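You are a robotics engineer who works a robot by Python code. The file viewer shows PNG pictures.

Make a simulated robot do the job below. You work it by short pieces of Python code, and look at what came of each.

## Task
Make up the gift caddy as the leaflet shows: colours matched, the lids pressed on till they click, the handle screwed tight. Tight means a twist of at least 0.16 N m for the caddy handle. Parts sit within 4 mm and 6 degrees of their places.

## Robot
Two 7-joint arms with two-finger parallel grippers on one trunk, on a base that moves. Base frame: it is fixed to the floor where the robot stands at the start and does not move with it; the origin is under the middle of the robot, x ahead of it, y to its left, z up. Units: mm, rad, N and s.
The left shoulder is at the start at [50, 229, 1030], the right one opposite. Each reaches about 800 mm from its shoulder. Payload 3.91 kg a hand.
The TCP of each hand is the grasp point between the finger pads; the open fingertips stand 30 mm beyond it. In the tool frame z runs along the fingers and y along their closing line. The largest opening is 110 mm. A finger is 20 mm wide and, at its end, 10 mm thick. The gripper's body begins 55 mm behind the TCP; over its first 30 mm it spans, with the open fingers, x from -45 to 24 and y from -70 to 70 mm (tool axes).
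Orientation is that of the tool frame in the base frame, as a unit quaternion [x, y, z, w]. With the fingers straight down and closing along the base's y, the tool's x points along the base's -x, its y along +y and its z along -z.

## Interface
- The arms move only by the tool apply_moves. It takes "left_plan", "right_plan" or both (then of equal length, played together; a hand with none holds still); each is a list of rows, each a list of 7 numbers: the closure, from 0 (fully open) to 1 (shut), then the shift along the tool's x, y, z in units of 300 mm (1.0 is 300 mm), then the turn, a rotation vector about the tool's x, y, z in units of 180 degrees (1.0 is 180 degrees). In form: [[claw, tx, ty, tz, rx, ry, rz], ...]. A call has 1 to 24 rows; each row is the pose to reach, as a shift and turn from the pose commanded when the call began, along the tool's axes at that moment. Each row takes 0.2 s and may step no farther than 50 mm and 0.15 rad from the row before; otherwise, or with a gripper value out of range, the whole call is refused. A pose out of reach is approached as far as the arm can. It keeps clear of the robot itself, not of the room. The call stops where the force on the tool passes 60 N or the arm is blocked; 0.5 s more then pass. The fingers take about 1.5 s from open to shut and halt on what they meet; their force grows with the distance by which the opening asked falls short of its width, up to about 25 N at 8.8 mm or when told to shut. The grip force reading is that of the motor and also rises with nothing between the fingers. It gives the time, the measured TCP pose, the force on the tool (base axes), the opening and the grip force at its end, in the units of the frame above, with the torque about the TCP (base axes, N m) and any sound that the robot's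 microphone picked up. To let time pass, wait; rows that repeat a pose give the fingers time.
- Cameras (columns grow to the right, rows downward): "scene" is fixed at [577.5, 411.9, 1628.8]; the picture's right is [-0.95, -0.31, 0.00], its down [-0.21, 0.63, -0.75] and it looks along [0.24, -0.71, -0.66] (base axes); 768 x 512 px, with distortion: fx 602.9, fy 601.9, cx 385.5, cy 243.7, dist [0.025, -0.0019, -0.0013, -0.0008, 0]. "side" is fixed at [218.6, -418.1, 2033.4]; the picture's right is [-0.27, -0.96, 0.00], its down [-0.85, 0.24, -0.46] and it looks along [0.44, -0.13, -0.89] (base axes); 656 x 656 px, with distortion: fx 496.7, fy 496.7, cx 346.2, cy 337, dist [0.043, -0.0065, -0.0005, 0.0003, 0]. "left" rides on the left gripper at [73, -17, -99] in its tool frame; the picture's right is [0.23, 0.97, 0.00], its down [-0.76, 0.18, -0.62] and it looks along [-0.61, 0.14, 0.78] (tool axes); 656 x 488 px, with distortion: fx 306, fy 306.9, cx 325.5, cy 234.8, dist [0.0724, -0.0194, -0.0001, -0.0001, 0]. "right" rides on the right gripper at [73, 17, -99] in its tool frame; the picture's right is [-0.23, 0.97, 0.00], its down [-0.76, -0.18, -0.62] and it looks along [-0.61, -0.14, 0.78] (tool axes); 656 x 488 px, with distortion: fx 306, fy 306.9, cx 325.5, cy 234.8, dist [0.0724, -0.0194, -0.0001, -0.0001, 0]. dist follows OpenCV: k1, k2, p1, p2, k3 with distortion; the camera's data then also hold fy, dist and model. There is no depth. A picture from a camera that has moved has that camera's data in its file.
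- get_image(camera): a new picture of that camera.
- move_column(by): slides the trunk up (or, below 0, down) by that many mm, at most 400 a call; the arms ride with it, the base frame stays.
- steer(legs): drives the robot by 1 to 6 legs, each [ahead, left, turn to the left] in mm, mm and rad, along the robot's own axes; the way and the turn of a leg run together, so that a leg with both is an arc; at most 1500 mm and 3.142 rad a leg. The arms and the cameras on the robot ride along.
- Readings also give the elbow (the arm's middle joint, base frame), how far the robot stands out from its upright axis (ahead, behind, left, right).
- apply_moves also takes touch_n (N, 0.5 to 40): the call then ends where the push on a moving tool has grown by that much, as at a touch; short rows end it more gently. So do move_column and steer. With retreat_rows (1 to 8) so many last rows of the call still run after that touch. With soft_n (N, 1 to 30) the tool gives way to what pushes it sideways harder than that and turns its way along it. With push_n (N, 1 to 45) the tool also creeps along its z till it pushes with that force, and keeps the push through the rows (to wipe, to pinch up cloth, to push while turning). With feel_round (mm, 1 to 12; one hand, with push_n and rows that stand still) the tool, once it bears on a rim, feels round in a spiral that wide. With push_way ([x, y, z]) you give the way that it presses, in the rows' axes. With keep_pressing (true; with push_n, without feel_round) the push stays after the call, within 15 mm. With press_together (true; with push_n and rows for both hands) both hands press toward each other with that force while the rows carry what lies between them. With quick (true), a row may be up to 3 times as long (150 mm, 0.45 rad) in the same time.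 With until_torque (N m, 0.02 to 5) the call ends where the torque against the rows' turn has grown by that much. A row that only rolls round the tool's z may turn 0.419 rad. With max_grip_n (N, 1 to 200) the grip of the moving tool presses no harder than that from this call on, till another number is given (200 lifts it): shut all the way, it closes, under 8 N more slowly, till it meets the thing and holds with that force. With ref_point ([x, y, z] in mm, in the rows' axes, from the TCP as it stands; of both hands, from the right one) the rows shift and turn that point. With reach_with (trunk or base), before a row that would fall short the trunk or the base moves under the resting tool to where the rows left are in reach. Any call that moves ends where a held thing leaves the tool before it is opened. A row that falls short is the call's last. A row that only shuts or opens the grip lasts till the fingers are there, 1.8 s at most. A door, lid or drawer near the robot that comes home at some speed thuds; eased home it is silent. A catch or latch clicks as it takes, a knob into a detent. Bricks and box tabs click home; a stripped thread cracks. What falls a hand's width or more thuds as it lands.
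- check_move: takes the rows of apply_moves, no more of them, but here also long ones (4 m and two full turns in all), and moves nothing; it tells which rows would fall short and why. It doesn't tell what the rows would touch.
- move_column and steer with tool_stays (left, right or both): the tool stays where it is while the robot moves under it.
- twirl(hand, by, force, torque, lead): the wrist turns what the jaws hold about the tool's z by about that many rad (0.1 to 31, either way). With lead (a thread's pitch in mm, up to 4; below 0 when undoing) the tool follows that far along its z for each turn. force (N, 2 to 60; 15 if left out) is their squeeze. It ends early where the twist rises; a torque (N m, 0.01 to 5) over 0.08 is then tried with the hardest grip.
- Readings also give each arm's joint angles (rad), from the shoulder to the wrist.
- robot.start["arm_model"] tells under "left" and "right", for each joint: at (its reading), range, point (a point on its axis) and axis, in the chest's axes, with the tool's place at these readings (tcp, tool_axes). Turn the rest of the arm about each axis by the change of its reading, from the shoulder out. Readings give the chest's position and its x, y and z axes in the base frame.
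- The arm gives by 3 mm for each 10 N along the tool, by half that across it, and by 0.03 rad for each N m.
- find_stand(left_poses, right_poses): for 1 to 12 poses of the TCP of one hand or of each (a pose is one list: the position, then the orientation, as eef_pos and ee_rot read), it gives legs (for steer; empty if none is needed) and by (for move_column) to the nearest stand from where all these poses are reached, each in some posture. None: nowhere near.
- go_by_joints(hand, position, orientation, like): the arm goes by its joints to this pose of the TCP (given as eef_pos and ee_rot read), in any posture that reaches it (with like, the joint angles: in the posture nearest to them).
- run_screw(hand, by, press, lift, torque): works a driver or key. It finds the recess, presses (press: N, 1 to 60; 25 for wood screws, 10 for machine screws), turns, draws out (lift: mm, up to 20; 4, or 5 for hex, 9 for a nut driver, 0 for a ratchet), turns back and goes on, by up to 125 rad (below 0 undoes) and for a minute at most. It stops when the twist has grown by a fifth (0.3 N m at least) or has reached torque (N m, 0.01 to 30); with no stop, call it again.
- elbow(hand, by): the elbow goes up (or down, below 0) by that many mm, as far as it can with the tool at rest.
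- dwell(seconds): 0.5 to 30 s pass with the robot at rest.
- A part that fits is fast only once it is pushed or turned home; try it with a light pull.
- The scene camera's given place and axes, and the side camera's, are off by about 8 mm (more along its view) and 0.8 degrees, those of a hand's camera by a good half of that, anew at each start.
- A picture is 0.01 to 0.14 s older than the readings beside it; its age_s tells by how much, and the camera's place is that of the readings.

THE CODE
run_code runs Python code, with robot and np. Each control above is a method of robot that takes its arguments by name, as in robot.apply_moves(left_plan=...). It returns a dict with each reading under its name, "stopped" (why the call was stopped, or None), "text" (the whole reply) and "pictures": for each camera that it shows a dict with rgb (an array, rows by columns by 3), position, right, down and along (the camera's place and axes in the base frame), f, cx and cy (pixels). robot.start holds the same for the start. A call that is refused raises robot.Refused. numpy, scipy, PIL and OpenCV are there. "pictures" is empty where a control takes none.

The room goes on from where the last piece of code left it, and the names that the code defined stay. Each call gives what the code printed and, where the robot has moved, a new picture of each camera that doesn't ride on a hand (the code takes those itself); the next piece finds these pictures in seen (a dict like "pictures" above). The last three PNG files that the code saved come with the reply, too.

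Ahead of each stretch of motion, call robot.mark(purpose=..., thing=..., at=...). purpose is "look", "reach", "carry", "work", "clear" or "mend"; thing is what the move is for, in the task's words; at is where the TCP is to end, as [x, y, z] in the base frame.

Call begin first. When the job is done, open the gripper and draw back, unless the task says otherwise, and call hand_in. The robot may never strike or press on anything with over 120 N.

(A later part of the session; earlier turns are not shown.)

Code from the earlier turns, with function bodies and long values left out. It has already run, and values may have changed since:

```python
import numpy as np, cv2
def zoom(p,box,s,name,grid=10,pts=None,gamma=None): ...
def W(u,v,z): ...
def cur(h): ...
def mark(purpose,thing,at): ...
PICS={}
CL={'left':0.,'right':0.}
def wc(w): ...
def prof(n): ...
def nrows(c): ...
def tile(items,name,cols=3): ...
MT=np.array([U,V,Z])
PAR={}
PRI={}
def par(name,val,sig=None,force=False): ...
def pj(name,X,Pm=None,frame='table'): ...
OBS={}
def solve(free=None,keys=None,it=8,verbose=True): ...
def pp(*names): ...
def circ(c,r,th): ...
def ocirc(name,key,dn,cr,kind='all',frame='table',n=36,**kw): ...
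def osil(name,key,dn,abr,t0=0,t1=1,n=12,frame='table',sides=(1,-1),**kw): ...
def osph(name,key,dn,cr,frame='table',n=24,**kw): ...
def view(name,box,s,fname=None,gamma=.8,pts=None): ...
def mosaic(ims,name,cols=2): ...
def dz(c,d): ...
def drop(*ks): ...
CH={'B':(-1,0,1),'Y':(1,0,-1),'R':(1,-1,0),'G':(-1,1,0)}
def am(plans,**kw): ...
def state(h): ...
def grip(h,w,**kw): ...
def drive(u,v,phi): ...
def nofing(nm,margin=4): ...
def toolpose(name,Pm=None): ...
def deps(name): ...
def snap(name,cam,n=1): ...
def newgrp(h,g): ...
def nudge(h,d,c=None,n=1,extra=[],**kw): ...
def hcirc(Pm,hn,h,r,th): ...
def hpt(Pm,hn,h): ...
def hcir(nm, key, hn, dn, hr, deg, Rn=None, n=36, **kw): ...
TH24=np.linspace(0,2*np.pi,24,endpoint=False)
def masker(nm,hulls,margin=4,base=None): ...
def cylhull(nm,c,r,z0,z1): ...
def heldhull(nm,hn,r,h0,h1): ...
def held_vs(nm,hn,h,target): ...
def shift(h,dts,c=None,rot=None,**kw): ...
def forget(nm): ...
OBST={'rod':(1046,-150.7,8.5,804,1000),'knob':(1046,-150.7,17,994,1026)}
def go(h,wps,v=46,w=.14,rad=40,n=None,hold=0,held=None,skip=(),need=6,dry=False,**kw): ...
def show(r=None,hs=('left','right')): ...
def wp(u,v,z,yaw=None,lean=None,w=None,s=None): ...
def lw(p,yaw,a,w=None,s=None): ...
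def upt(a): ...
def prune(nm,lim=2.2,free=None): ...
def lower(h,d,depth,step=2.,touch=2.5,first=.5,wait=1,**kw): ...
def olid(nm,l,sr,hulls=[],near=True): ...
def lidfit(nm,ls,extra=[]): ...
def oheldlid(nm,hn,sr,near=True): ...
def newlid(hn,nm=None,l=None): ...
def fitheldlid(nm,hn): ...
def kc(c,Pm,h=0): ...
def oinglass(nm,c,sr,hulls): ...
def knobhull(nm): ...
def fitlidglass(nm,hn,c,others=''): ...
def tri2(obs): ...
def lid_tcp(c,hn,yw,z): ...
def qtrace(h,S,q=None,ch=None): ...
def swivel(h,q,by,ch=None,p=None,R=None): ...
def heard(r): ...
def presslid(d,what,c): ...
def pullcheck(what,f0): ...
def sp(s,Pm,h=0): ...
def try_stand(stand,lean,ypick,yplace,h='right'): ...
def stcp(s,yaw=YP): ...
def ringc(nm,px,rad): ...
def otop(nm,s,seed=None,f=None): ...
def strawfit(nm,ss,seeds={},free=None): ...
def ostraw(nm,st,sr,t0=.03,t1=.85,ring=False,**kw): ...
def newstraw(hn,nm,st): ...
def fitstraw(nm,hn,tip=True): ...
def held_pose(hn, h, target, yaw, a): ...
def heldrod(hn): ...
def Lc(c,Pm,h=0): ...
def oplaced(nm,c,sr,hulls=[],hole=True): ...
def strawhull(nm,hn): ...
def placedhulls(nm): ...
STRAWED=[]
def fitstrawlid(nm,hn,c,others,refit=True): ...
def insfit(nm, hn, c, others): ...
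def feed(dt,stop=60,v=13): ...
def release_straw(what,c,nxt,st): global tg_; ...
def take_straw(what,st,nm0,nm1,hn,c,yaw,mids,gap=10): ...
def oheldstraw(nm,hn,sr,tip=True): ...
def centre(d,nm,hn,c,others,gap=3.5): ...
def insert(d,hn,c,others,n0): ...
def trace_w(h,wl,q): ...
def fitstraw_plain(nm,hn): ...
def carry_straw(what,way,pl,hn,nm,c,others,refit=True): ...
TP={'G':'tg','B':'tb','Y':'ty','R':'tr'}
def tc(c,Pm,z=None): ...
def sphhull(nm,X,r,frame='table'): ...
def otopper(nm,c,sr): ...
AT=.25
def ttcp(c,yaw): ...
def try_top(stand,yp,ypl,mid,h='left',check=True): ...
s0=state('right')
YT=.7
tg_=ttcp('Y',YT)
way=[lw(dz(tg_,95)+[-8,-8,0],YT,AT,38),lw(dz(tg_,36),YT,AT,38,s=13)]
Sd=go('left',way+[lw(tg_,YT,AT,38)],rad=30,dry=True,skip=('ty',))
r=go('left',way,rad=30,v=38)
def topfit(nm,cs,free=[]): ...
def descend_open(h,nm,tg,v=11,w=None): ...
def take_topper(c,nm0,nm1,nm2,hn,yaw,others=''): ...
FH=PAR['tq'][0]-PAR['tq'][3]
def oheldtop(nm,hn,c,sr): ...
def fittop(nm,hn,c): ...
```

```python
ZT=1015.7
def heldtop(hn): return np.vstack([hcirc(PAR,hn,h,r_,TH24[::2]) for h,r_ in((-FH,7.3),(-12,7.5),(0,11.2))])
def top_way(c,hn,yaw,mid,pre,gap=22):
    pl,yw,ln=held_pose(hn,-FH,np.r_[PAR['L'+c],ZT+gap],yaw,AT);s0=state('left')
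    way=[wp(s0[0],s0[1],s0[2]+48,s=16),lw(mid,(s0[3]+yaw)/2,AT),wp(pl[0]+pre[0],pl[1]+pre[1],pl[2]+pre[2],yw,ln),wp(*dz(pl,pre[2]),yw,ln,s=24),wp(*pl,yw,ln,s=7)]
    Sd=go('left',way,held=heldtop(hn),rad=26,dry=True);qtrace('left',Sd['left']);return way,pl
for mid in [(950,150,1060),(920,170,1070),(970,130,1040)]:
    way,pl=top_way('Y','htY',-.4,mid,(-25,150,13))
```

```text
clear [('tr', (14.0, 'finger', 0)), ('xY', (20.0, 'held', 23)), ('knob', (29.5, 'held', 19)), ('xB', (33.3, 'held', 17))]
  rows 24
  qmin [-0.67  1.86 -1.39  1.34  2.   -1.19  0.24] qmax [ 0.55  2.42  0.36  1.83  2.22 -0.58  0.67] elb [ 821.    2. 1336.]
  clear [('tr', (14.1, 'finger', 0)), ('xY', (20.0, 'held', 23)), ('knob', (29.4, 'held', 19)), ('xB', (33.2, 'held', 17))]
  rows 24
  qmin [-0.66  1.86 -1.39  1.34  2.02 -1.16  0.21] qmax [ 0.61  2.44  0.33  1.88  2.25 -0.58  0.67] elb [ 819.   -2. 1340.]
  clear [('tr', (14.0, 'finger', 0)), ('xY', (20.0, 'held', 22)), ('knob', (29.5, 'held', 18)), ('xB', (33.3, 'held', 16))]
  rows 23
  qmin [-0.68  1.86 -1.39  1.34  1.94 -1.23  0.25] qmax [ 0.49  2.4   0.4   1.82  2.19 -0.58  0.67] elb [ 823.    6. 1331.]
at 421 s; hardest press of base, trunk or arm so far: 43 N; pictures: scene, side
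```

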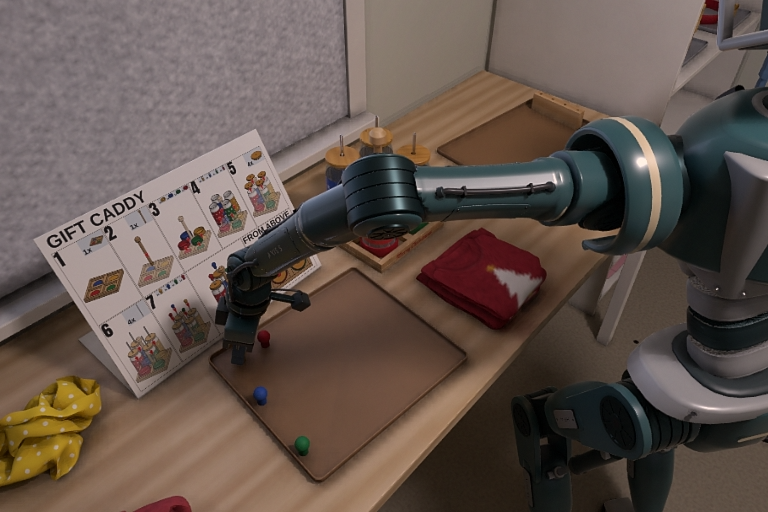

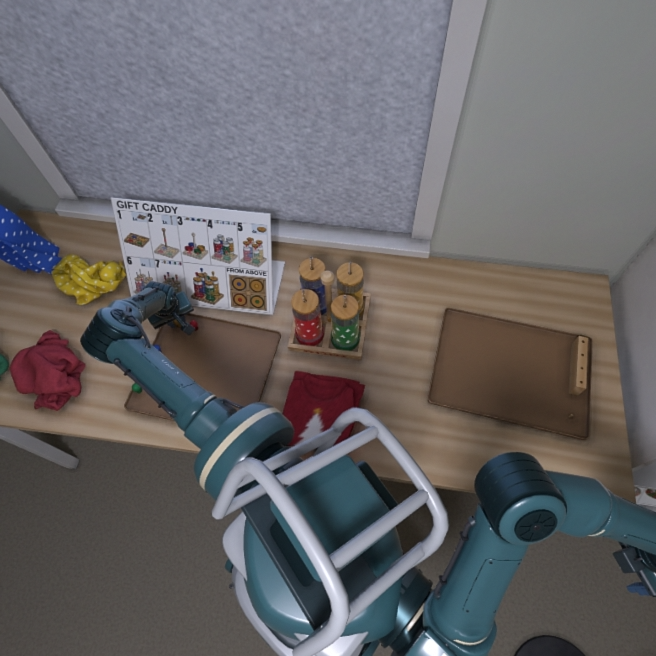

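```python
way,pl=top_way('Y','htY',-.4,(975,130,1040),(-25,150,11))
mark('carry','yellow topper',W(*pl))
r=go('left',way,held=heldtop('htY'),rad=26,v=40);assert not r['stopped']
newgrp('left','gL87');snap('L87','left',2);snap('S87','scene',2)
view('L87',(0,0,656,488),1.5,'a.png');zoom(PICS['L87'],(280,50,380,230),5.5,'b.png',pts=pj('L87',[Lc('Y',PAR),np.r_[PAR['LY'],ZT]]));
```

```text
clear [('tr', (14.1, 'finger', 0)), ('xY', (20.0, 'held', 21)), ('knob', (27.8, 'held', 17)), ('xB', (31.4, 'held', 15))]
  rows 22
  qmin [-0.68  1.86 -1.39  1.34  1.94 -1.23  0.26] qmax [ 0.49  2.39  0.41  1.8   2.18 -0.58  0.67] elb [ 824.    7. 1330.]
  clear [('tr', (14.1, 'finger', 0)), ('xY', (20.0, 'held', 22)), ('knob', (27.9, 'held', 18)), ('xB', (31.3, 'held', 16))]
  rows 23
  > hardest press of base, trunk or arm so far: 43 N
left uvz [1092.1 -198.  1082.2] yaw -0.395 lean -0.231 0.087 w 21.5 gf 25.1 F [-0.   0.1  1.4] T [-0.01  0.03 -0.01] 
    q [-0.716, 2.353, 0.476, 1.367, 2.11, -1.122, 0.419] elb [ 828.   13. 1321.] chest z 1163.1 t 425.9
at 426 s; hardest press of base, trunk or arm so far: 43 N; pictures: scene, side, a.png, b.png
```

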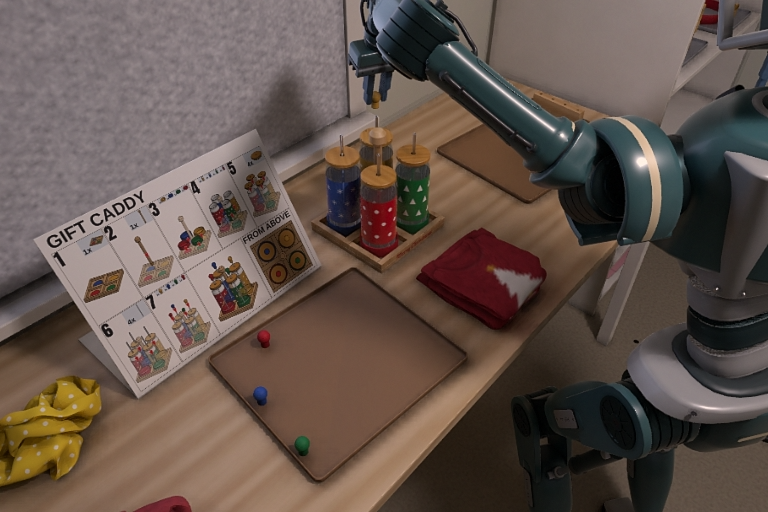

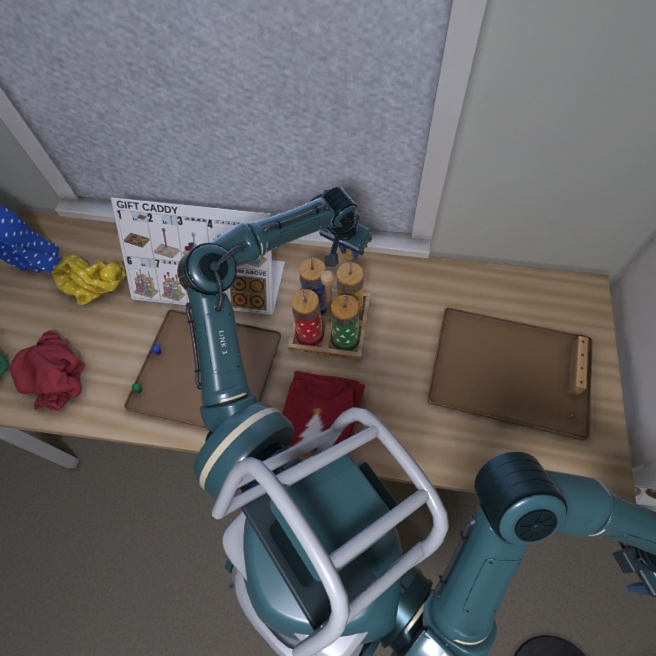

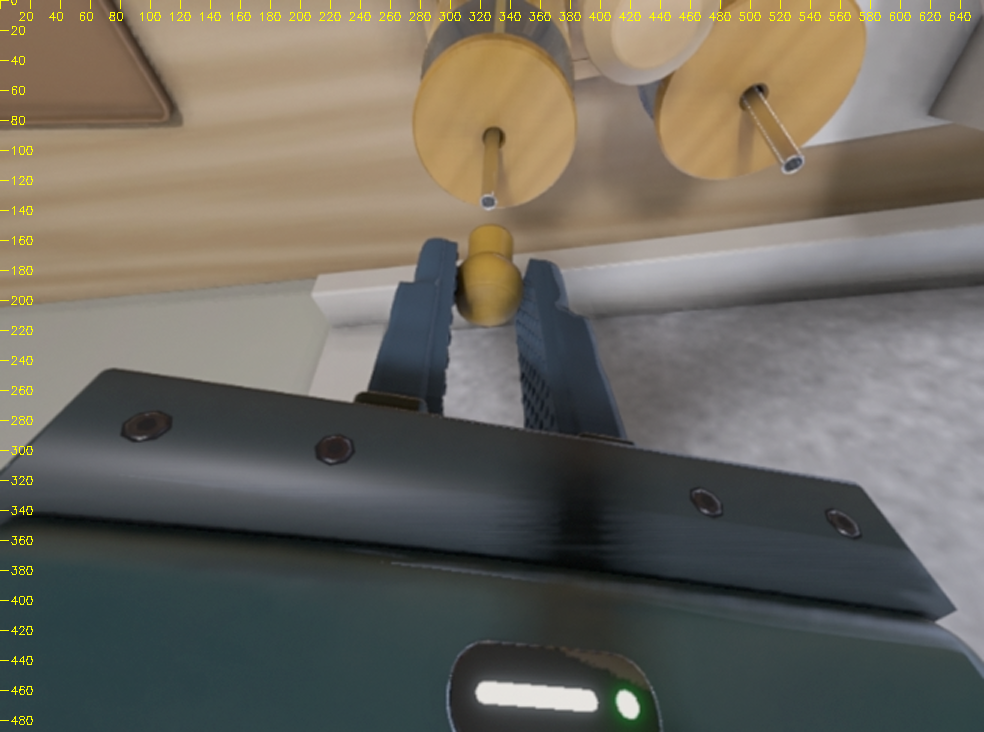

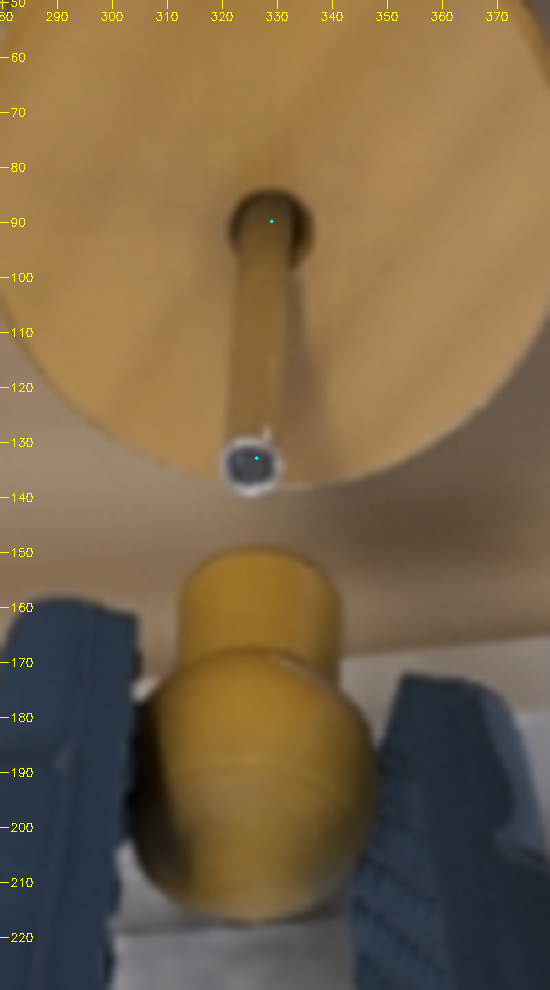

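```python
par('sh',[45.2],.4,True)
for c in 'BYRG': par('X'+c,PAR['L'+c],1.2,True)
def xt(c,Pm): return np.r_[Pm['X'+c],Pm['lz'][0]+Pm['sh'][0]]
TOPPED=[]
def tophull(nm,hn): return np.vstack([heldhull(nm,hn,7.5,-FH,0),sphhull(nm,PAR[hn][:3],11.5,'tool')])
def oxtop(nm,c,seed=None):
    X=xt(c,PAR);q=pj(nm,X);rad=np.linalg.norm(pj(nm,circ(X,3,TH24))-q,axis=1).mean()
    cc_,rr=ringc(nm,q if seed is None else seed,rad);print(c,'pred',q.round(1),round(rad,1),'found',cc_.round(1),round(rr,1))
    OBS[(nm,'X%sc'%c)]=(deps(nm)+['X'+c,'lz','sh'],lambda Pm:(pj(nm,xt(c,Pm),Pm)-cc_)/.5)
def oxring(nm,c,kp):
    # inner edge of the steel ring: dark bore inside, bright ring outside
    par('xr',[2.3],.3);ocirc(nm,'X%sr'%c,['X'+c,'lz','sh','xr'],lambda Pm:(xt(c,Pm),Pm['xr'][0]),'all',n=20,search=1.3,minc=4,chan=(1,1,1),pol=1,keep=kp,s=.35)
def fittopstraw(nm,hn,c,others='',refit=True,top=True,free=True):
    if refit: fittop(nm,hn,c)
    fr=['pose_'+nm,PICS[nm]['grp']]+['L'+k for k in (c+others if free else '')]
    for it,sr in enumerate((4,2.5,1.5)):
        hl=[tophull(nm,hn)]+knobhull(nm)+placedhulls(nm)+[cylhull(nm,PAR['L'+k],12.5,1000,1040) for k in TOPPED]
        for k in c+others: oplaced(nm,k,sr,hl,hole=False)
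        solve(free=fr,verbose=False)
    if top:
        oxtop(nm,c);solve(free=fr+['X'+c],verbose=False)
        for it in range(2): oxring(nm,c,masker(nm,[tophull(nm,hn)],1.5));solve(free=fr+['X'+c,'xr'],verbose=it==1)
    print(prune(nm,2.5,fr));pp(*fr[1:],'X'+c)
    d,up=held_vs(nm,hn,-FH,xt(c,PAR));print('foot - straw top',d.round(2),'up',up.round(4));return d,up
for k in [k for k in OBS if k[1][0]=='L' and k[0] in('R55','R56','R62','R63','R70','R71','R78','R79')]: drop(k)
for c in 'BYRG': PRI['L'+c]=(PAR['L'+c].copy(),np.array([.4,.4]))
d,up=fittopstraw('L87','htY','Y','B');pp('xr')
t,R=toolpose('L87');pts=pj('S87',[t+R@hpt(PAR,'htY',-FH),t+R@hpt(PAR,'htY',0),xt('Y',PAR)]);q=pts[-1]
mosaic([view('L87',(270,15,390,230),4),view('L87',(305,120,347,180),14),zoom(PICS['S87'],(q[0]-16,q[1]-36,q[0]+16,q[1]+20),15,None,pts=pts)],'a.png',3)
```

```text
rms 0.84 worst [(('L87', 'hw+'), np.float64(1.5)), (('L86', 'hw+'), np.float64(0.8)), (('L87', 'hs'), np.float64(0.8)), (('L86', 'hw-'), np.float64(0.8)), (('L86', 'hf'), np.float64(0.8)), (('L87', 'hw-'), np.float64(0.8))]
[]
htY [ -0.11  -0.22  22.56   3.26 248.13] +- [0.22 0.11 0.33 5.69 7.22]
foot [ 5.36 -0.29 44.17]
Y pred [326.6 134.5] 5.2 found [325.1 134.9] 5.7
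rms 0.47 worst [(('L87', 'XYr'), np.float64(0.7)), (('L87', 'LYb'), np.float64(0.5)), (('L87', 'LBf'), np.float64(0.4)), (('L87', 'LYf'), np.float64(0.3)), (('L87', 'XYc'), np.float64(0.1))]
[]
gL87 [-0.77 -0.05 -0.37] +- [0.62 0.62 0.59]
LY [1095.18 -201.56] +- [0.28 0.28]
LB [1096.06 -101.06] +- [0.29 0.29]
XY [1095.32 -202.12] +- [0.34 0.31]
foot - straw top [ 0.65  1.46 22.16] up [-0.0004 -0.0054  1.    ]
xr [3.16] +- [0.14]
at 426 s; hardest press of base, trunk or arm so far: 43 N; pictures: a.png
```

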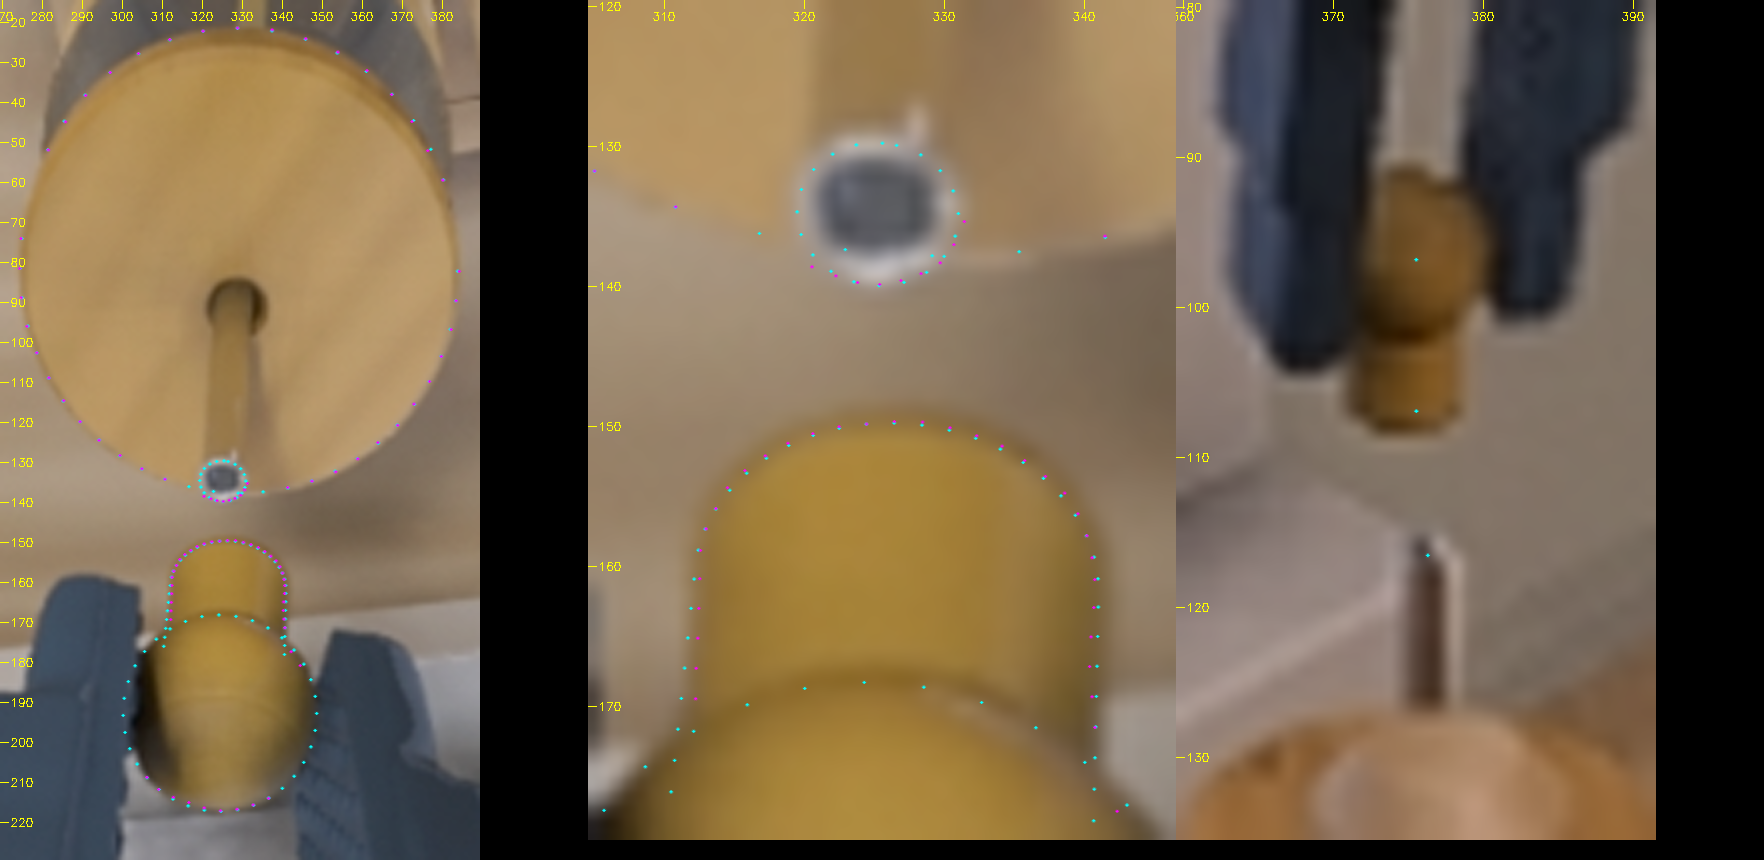

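```python
def oxring(nm,c,kp):
    ocirc(nm,'X%sr'%c,['X'+c,'lz','sh','xr'],lambda Pm:(xt(c,Pm),Pm['xr'][0]),'all',n=20,search=1.3,minc=4,chan=(1,1,1),pol=-1,keep=kp,s=.35)
par('xr',[2.3],.3,True);d,up=fittopstraw('L87','htY','Y','B',refit=False);pp('xr')
mark('work','yellow topper',W(1091,-200,1046))
def top_centre(d,nm,hn,c,others,gap=3.):
    z=d[2]-gap;r=shift('left',[(-d[0],-d[1],-z*k) for k in (.2,.55,.85,1)])
    snap(nm,'left',2);d,up=fittopstraw(nm,hn,c,others,refit=False,top=False)
    snap('S'+nm,'scene',2);t,R=toolpose(nm);pts=pj('S'+nm,[t+R@hpt(PAR,hn,-FH),t+R@hpt(PAR,hn,0),xt(c,PAR)]);q=pts[-1]
    mosaic([view(nm,(270,15,390,230),4),zoom(PICS['S'+nm],(q[0]-16,q[1]-30,q[0]+16,q[1]+26),15,None,pts=pts)],'a.png',2);return d,up
d,up=top_centre(d,'L88','htY','Y','B')
```

```text
Y pred [325.8 136.2] 5.1 found [325.1 134.9] 5.7
rms 0.53 worst [(('L87', 'XYc'), np.float64(0.9)), (('L87', 'LYb'), np.float64(0.5)), (('L87', 'LBf'), np.float64(0.4)), (('L87', 'LYf'), np.float64(0.3)), (('L87', 'XYr'), np.float64(0.3))]
[]
gL87 [-0.76 -0.05 -0.35] +- [0.62 0.62 0.59]
LY [1095.2  -201.56] +- [0.28 0.28]
LB [1096.08 -101.06] +- [0.29 0.29]
XY [1094.97 -202.14] +- [0.3 0.3]
foot - straw top [ 1.01  1.47 22.18] up [-0.0004 -0.0053  1.    ]
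xr [2.18] +- [0.05]
  > hardest press of base, trunk or arm so far: 43 N
left uvz [1091.6 -200.9 1063.1] yaw -0.395 lean -0.231 0.087 w 21.5 gf 25.0 F [ 0.4  0.6 -0.1] T [0.   0.   0.01] 
    q [-0.74, 2.346, 0.468, 1.391, 2.094, -1.08, 0.438] elb [ 830.   14. 1315.] chest z 1163.1 t 427.0
[]
gL87 [-0.86 -0.03 -0.2 ] +- [0.14 0.07 0.17]
LY [1095.15 -201.58] +- [0.1  0.09]
LB [1096.14 -100.92] +- [0.11 0.15]
XY [1094.97 -202.14] +- [0.3 0.3]
foot - straw top [-0.13  0.02  3.46] up [ 0.0004 -0.0061  1.    ]
at 427 s; hardest press of base, trunk or arm so far: 43 N; pictures: scene, side, a.png
```

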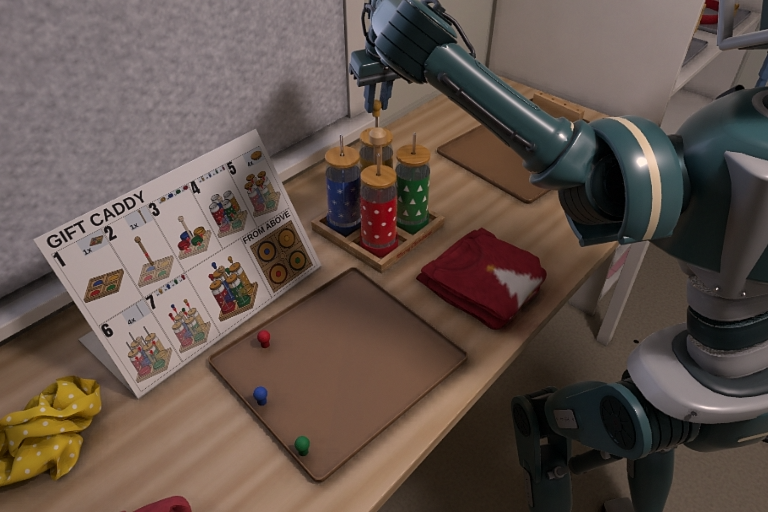

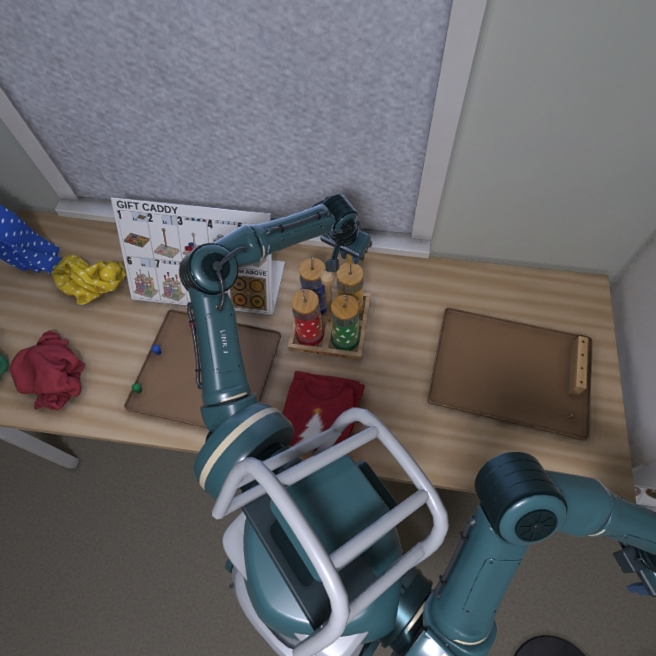

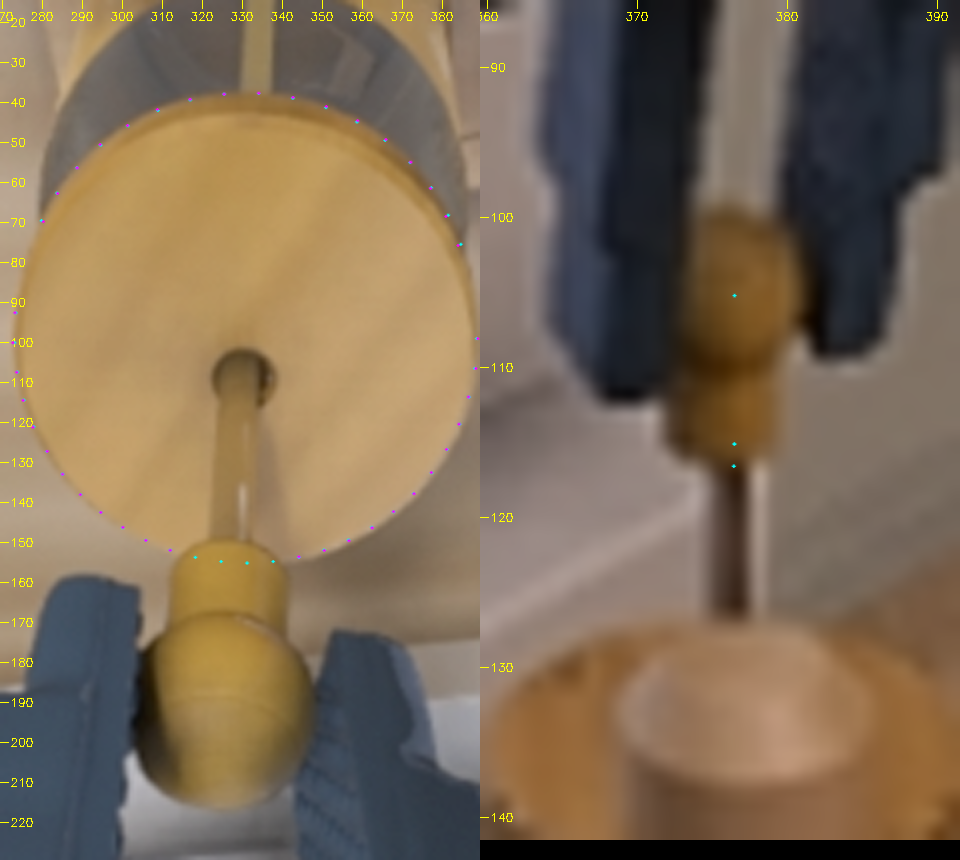

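```python
r=lower('left',-d[:2],d[2]+22,step=1.5,touch=4,first=1.2);print(r['stopped'],heard(r))
def top_check(nm,hn,c,others):
    snap(nm,'left',2);par(hn+'b',PAR[hn],[.6,.3,1.5,25,40],True);d,up=fittopstraw(nm,hn+'b',c,others,top=False,free=False)
    snap('S'+nm,'scene',2);t,R=toolpose(nm);pts=pj('S'+nm,[t+R@hpt(PAR,hn+'b',-FH),t+R@hpt(PAR,hn+'b',0),xt(c,PAR)]);q=pts[-1]
    mosaic([view(nm,(270,15,390,230),4),zoom(PICS['S'+nm],(q[0]-16,q[1]-30,q[0]+16,q[1]+26),15,None,pts=pts)],'a.png',2);forget(nm);return d,up
d,up=top_check('L89','htY','Y','B')
```

```text
STOPPED: stopped in row 13 (left hand): the force on the tool changed by as much as was asked; the commanded pose now l
  > hardest press of base, trunk or arm so far: 43 N
left uvz [1091.5 -201.1 1048.9] yaw -0.395 lean -0.231 0.087 w 21.5 gf 25.0 F [-0.5 -0.   0.9] T [ 0.03 -0.03  0.  ] 
    q [-0.764, 2.342, 0.464, 1.403, 2.08, -1.045, 0.45] elb [ 834.   13. 1311.] chest z 1163.1 t 430.2
stopped in row 13 (left hand): the force on the tool changed by as much as was asked; the commanded pose now lies on the row's line, as far along as the tool got []
rms 1.23 worst [(('L89', 'hw+'), np.float64(1.6)), (('L89', 'hw-'), np.float64(1.4)), (('L89', 'hs'), np.float64(1.0)), (('L89', 'hf'), np.float64(0.8))]
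[]
htYb [ -1.09  -0.16  24.56 -14.71 250.25] +- [ 0.42  0.17  0.63  8.72 13.32]
foot [ 4.43  0.16 46.15]
[]
gL87 [-0.84 -0.03 -0.22] +- [0.05 0.03 0.07]
XY [1094.97 -202.14] +- [0.3 0.3]
foot - straw top [  1.41  -0.2  -13.76] up [-0.0052 -0.0215  0.9998]
at 430 s; hardest press of base, trunk or arm so far: 43 N; pictures: scene, side, a.png
```

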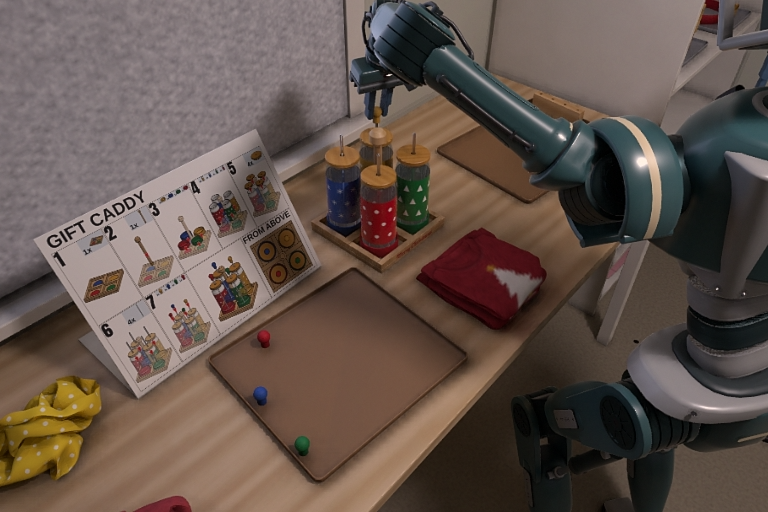

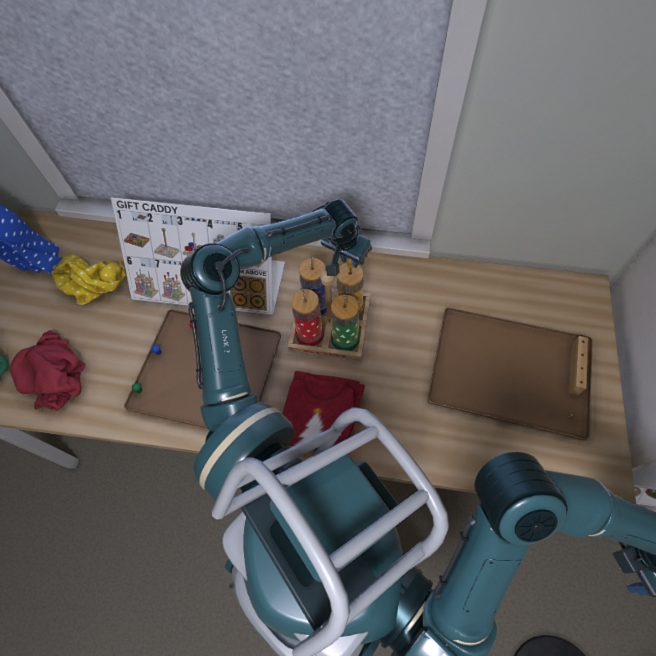

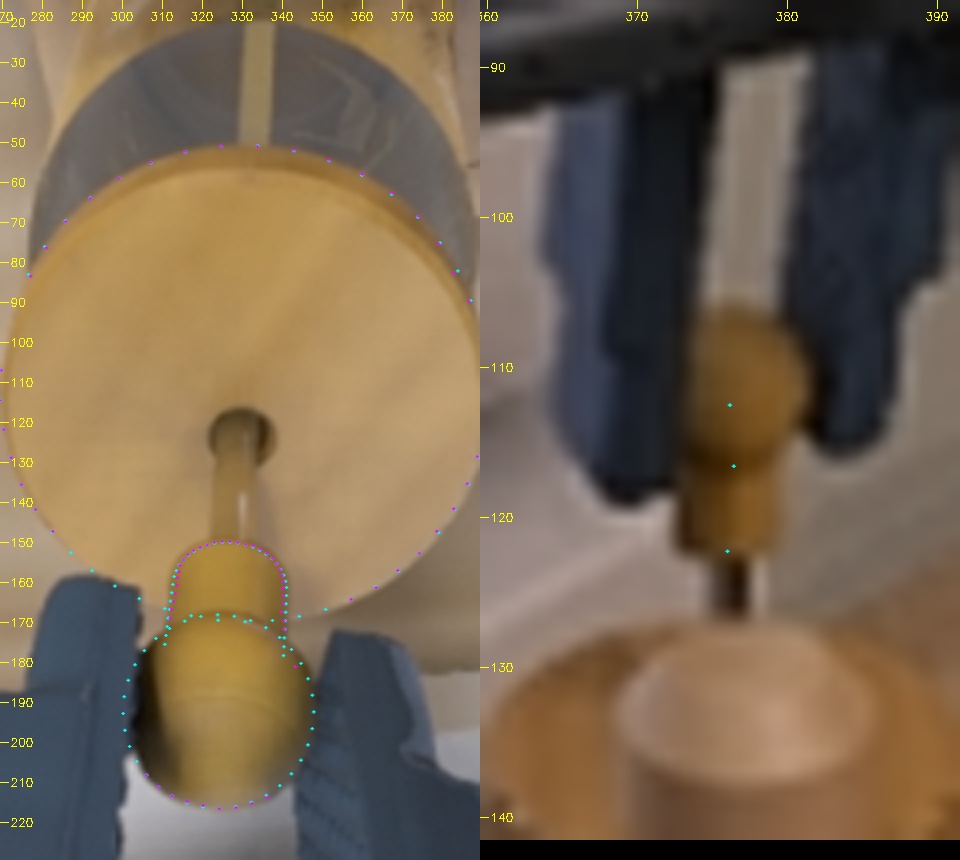

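```python
def down_tool(h): return [float(x) for x in (MT@cur(h)[1].as_matrix()).T@[0,0,-1.]]
z0=cur('left')[0][2]
r=am({'left':[[1.0,0,0,0,0,0,0]]*5},push_n=12,push_way=down_tool('left'));show(r,('left',));print(r['stopped'],heard(r),r.get('left_mean force'),'sank',z0-cur('left')[0][2])
snap('L90','left',2)
tile([(PICS['L89'],(295,100,360,225),7),(PICS['L90'],(295,100,360,225),7)],'a.png',2)
```

```text
> hardest press of base, trunk or arm so far: 43 N
left uvz [1089.8 -200.3 1047.7] yaw -0.397 lean -0.237 0.089 w 21.5 gf 24.7 F [ 0.   0.9 11.9] T [ 0.01 -0.07  0.04] 
    q [-0.764, 2.34, 0.463, 1.412, 2.072, -1.033, 0.457] elb [ 834.   13. 1311.] chest z 1162.6 t 431.3
None [] [0.74, 0.65, 8.65] sank 1.2000000000000455
at 431 s; hardest press of base, trunk or arm so far: 43 N; pictures: scene, side, a.png
```

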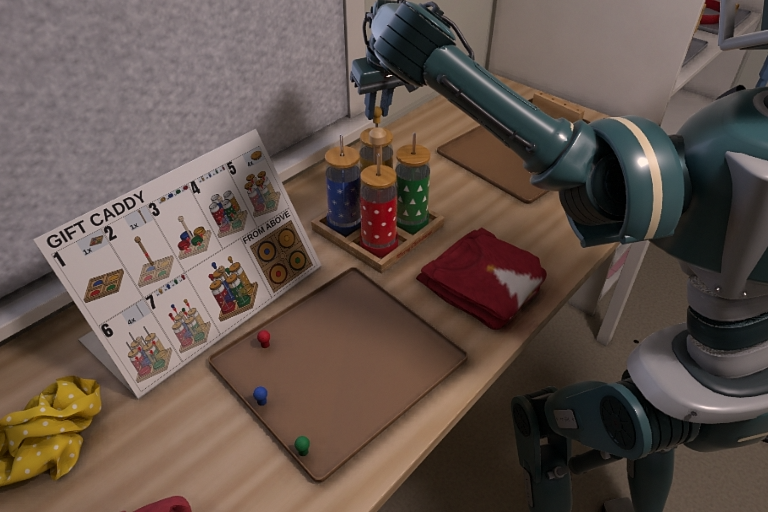

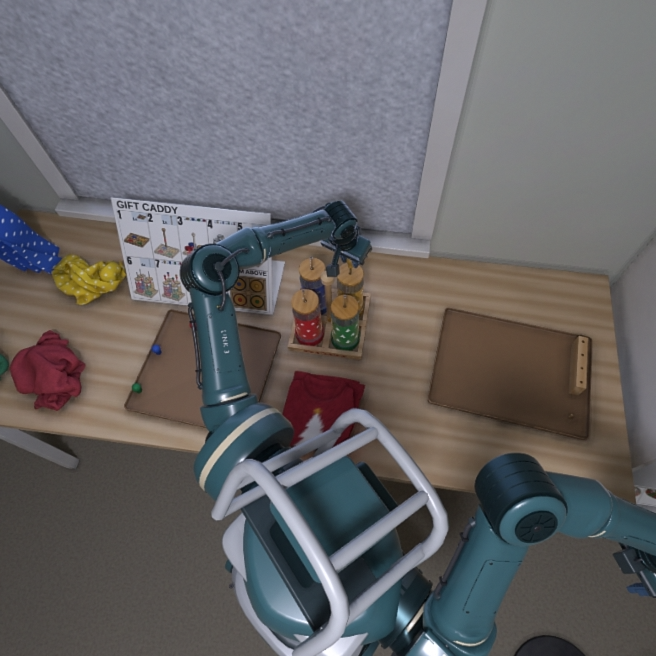

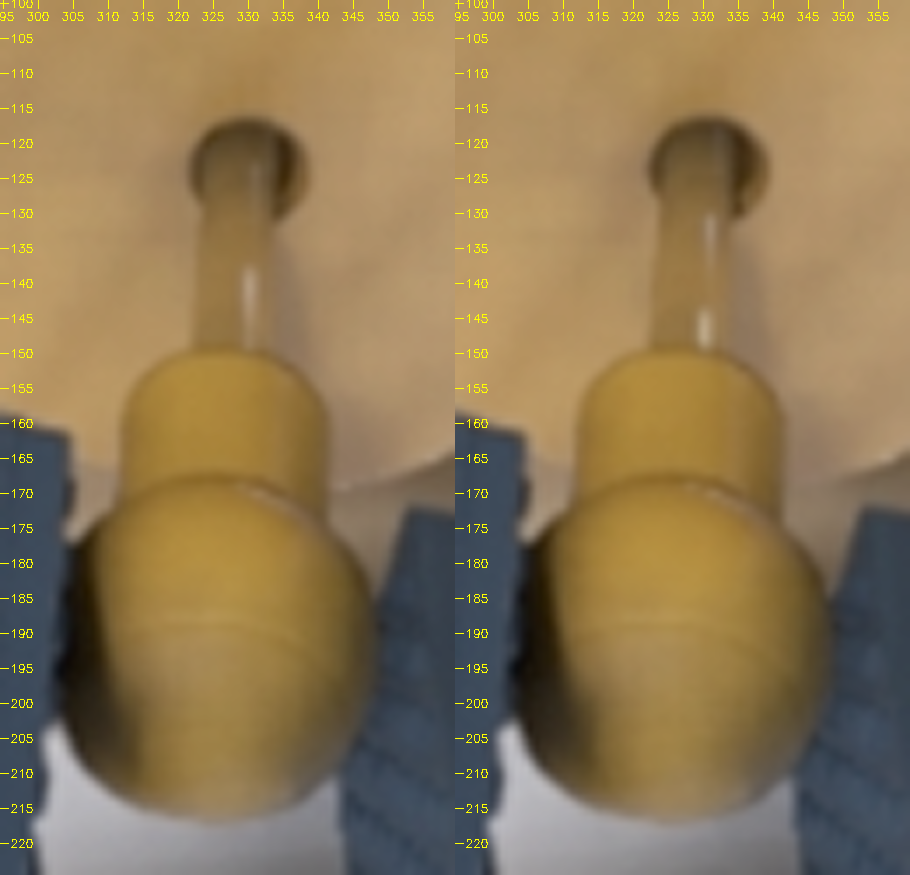

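```python
# leaflet plane from the known edges
A_=np.array([1051,0,778.]);e_up=np.array([148,0,265.]);e_up/=np.linalg.norm(e_up)
def rect(nm,v0,v1,s0,s1,res=.2,A=A_,ev=np.array([0,-1.,0])):
    vs=np.arange(-v1,-v0,res);ss=np.arange(s1,s0,-res);X=A+vs[None,:,None]*ev+ss[:,None,None]*e_up
    q=pj(nm,X.reshape(-1,3)).reshape(len(ss),len(vs),2).astype(np.float32);return cv2.remap(PICS[nm]['rgb'],q[...,0],q[...,1],cv2.INTER_CUBIC)
mosaic([rect(n,100,260,0,150,.3) for n in('L83','L84','L85','L49')],'a.png')
```

```text
at 431 s; hardest press of base, trunk or arm so far: 43 N; pictures: a.png
```

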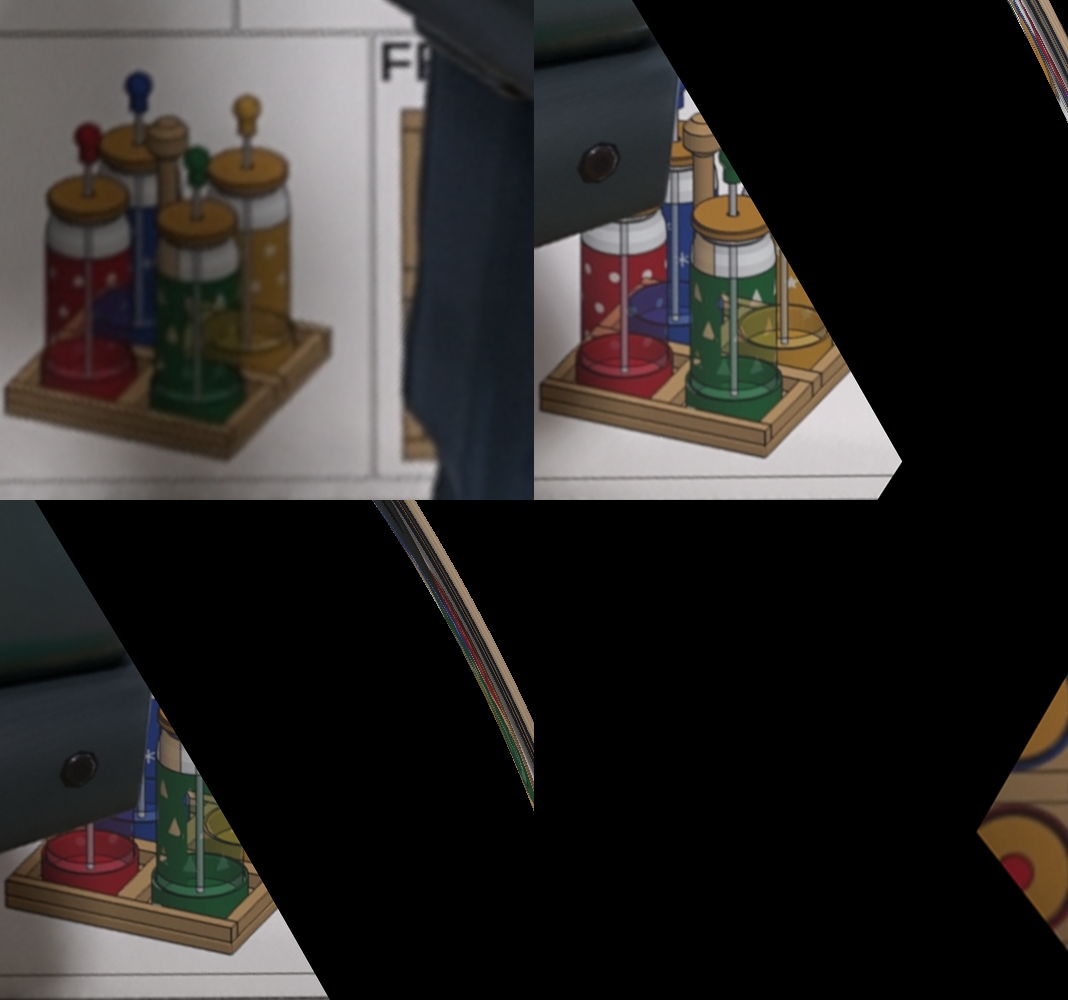

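```python
def release_top(what,c,nxt=None,cn=None,yp=YT,mid=None,unload=5.,pre=None):
    global tg_
    TOPPED.append(c);OBST['x'+c]=(*PAR['X'+c],11.5,971,1038)
    s0=state('left');mark('clear',what,W(s0[0],s0[1],1095))
    r=shift('left',[(0,0,unload*k) for k in(.6,1,1)],[1.0,1.0,wc(38)]);s0=state('left')
    if cn is None: return
    tg_=ttcp(cn,yp)
    way=[wp(s0[0],s0[1],1096,s=18),lw(pre,s0[3],AT),lw(mid,(s0[3]+yp)/2,AT),lw(dz(tg_,92)+[0,-8,0],yp,AT,38),lw(dz(tg_,36),yp,AT,38,s=13)]
    Sd=go('left',way,rad=24,dry=True);qtrace('left',Sd['left']);return way
way=release_top('yellow topper','Y','blue topper','B',.3,(945,140,1055),pre=(1060,-50,1096))
snap('L91','left',2);snap('S91','scene',2);tile([(PICS['L91'],(280,90,380,230),6),(PICS['S91'],(355,90,400,150),13)],'a.png',2)
```

```text
> hardest press of base, trunk or arm so far: 43 N
left uvz [1089.4 -200.6 1045.6] yaw -0.394 lean -0.223 0.091 w 38.3 gf 0.0 F [ 0.7 -0.2 -0.1] T [0.01 0.02 0.01] 
    q [-0.771, 2.34, 0.464, 1.405, 2.08, -1.042, 0.45] elb [ 833.   12. 1309.] chest z 1163.7 t 432.3
  clear [('xY', (6.9, 'tip', 0)), ('tb', (16.8, 'tip', 21)), ('knob', (36.8, 'finger', 0)), ('cY', (46.4, 'tip', 0))]
  rows 22
  qmin [-0.75  1.76 -1.88  1.38  1.68 -1.49  0.14] qmax [ 1.07  2.35  0.48  1.86  2.11 -0.63  0.44] elb [ 611.  229. 1232.]
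at 432 s; hardest press of base, trunk or arm so far: 43 N; pictures: scene, side, a.png
```

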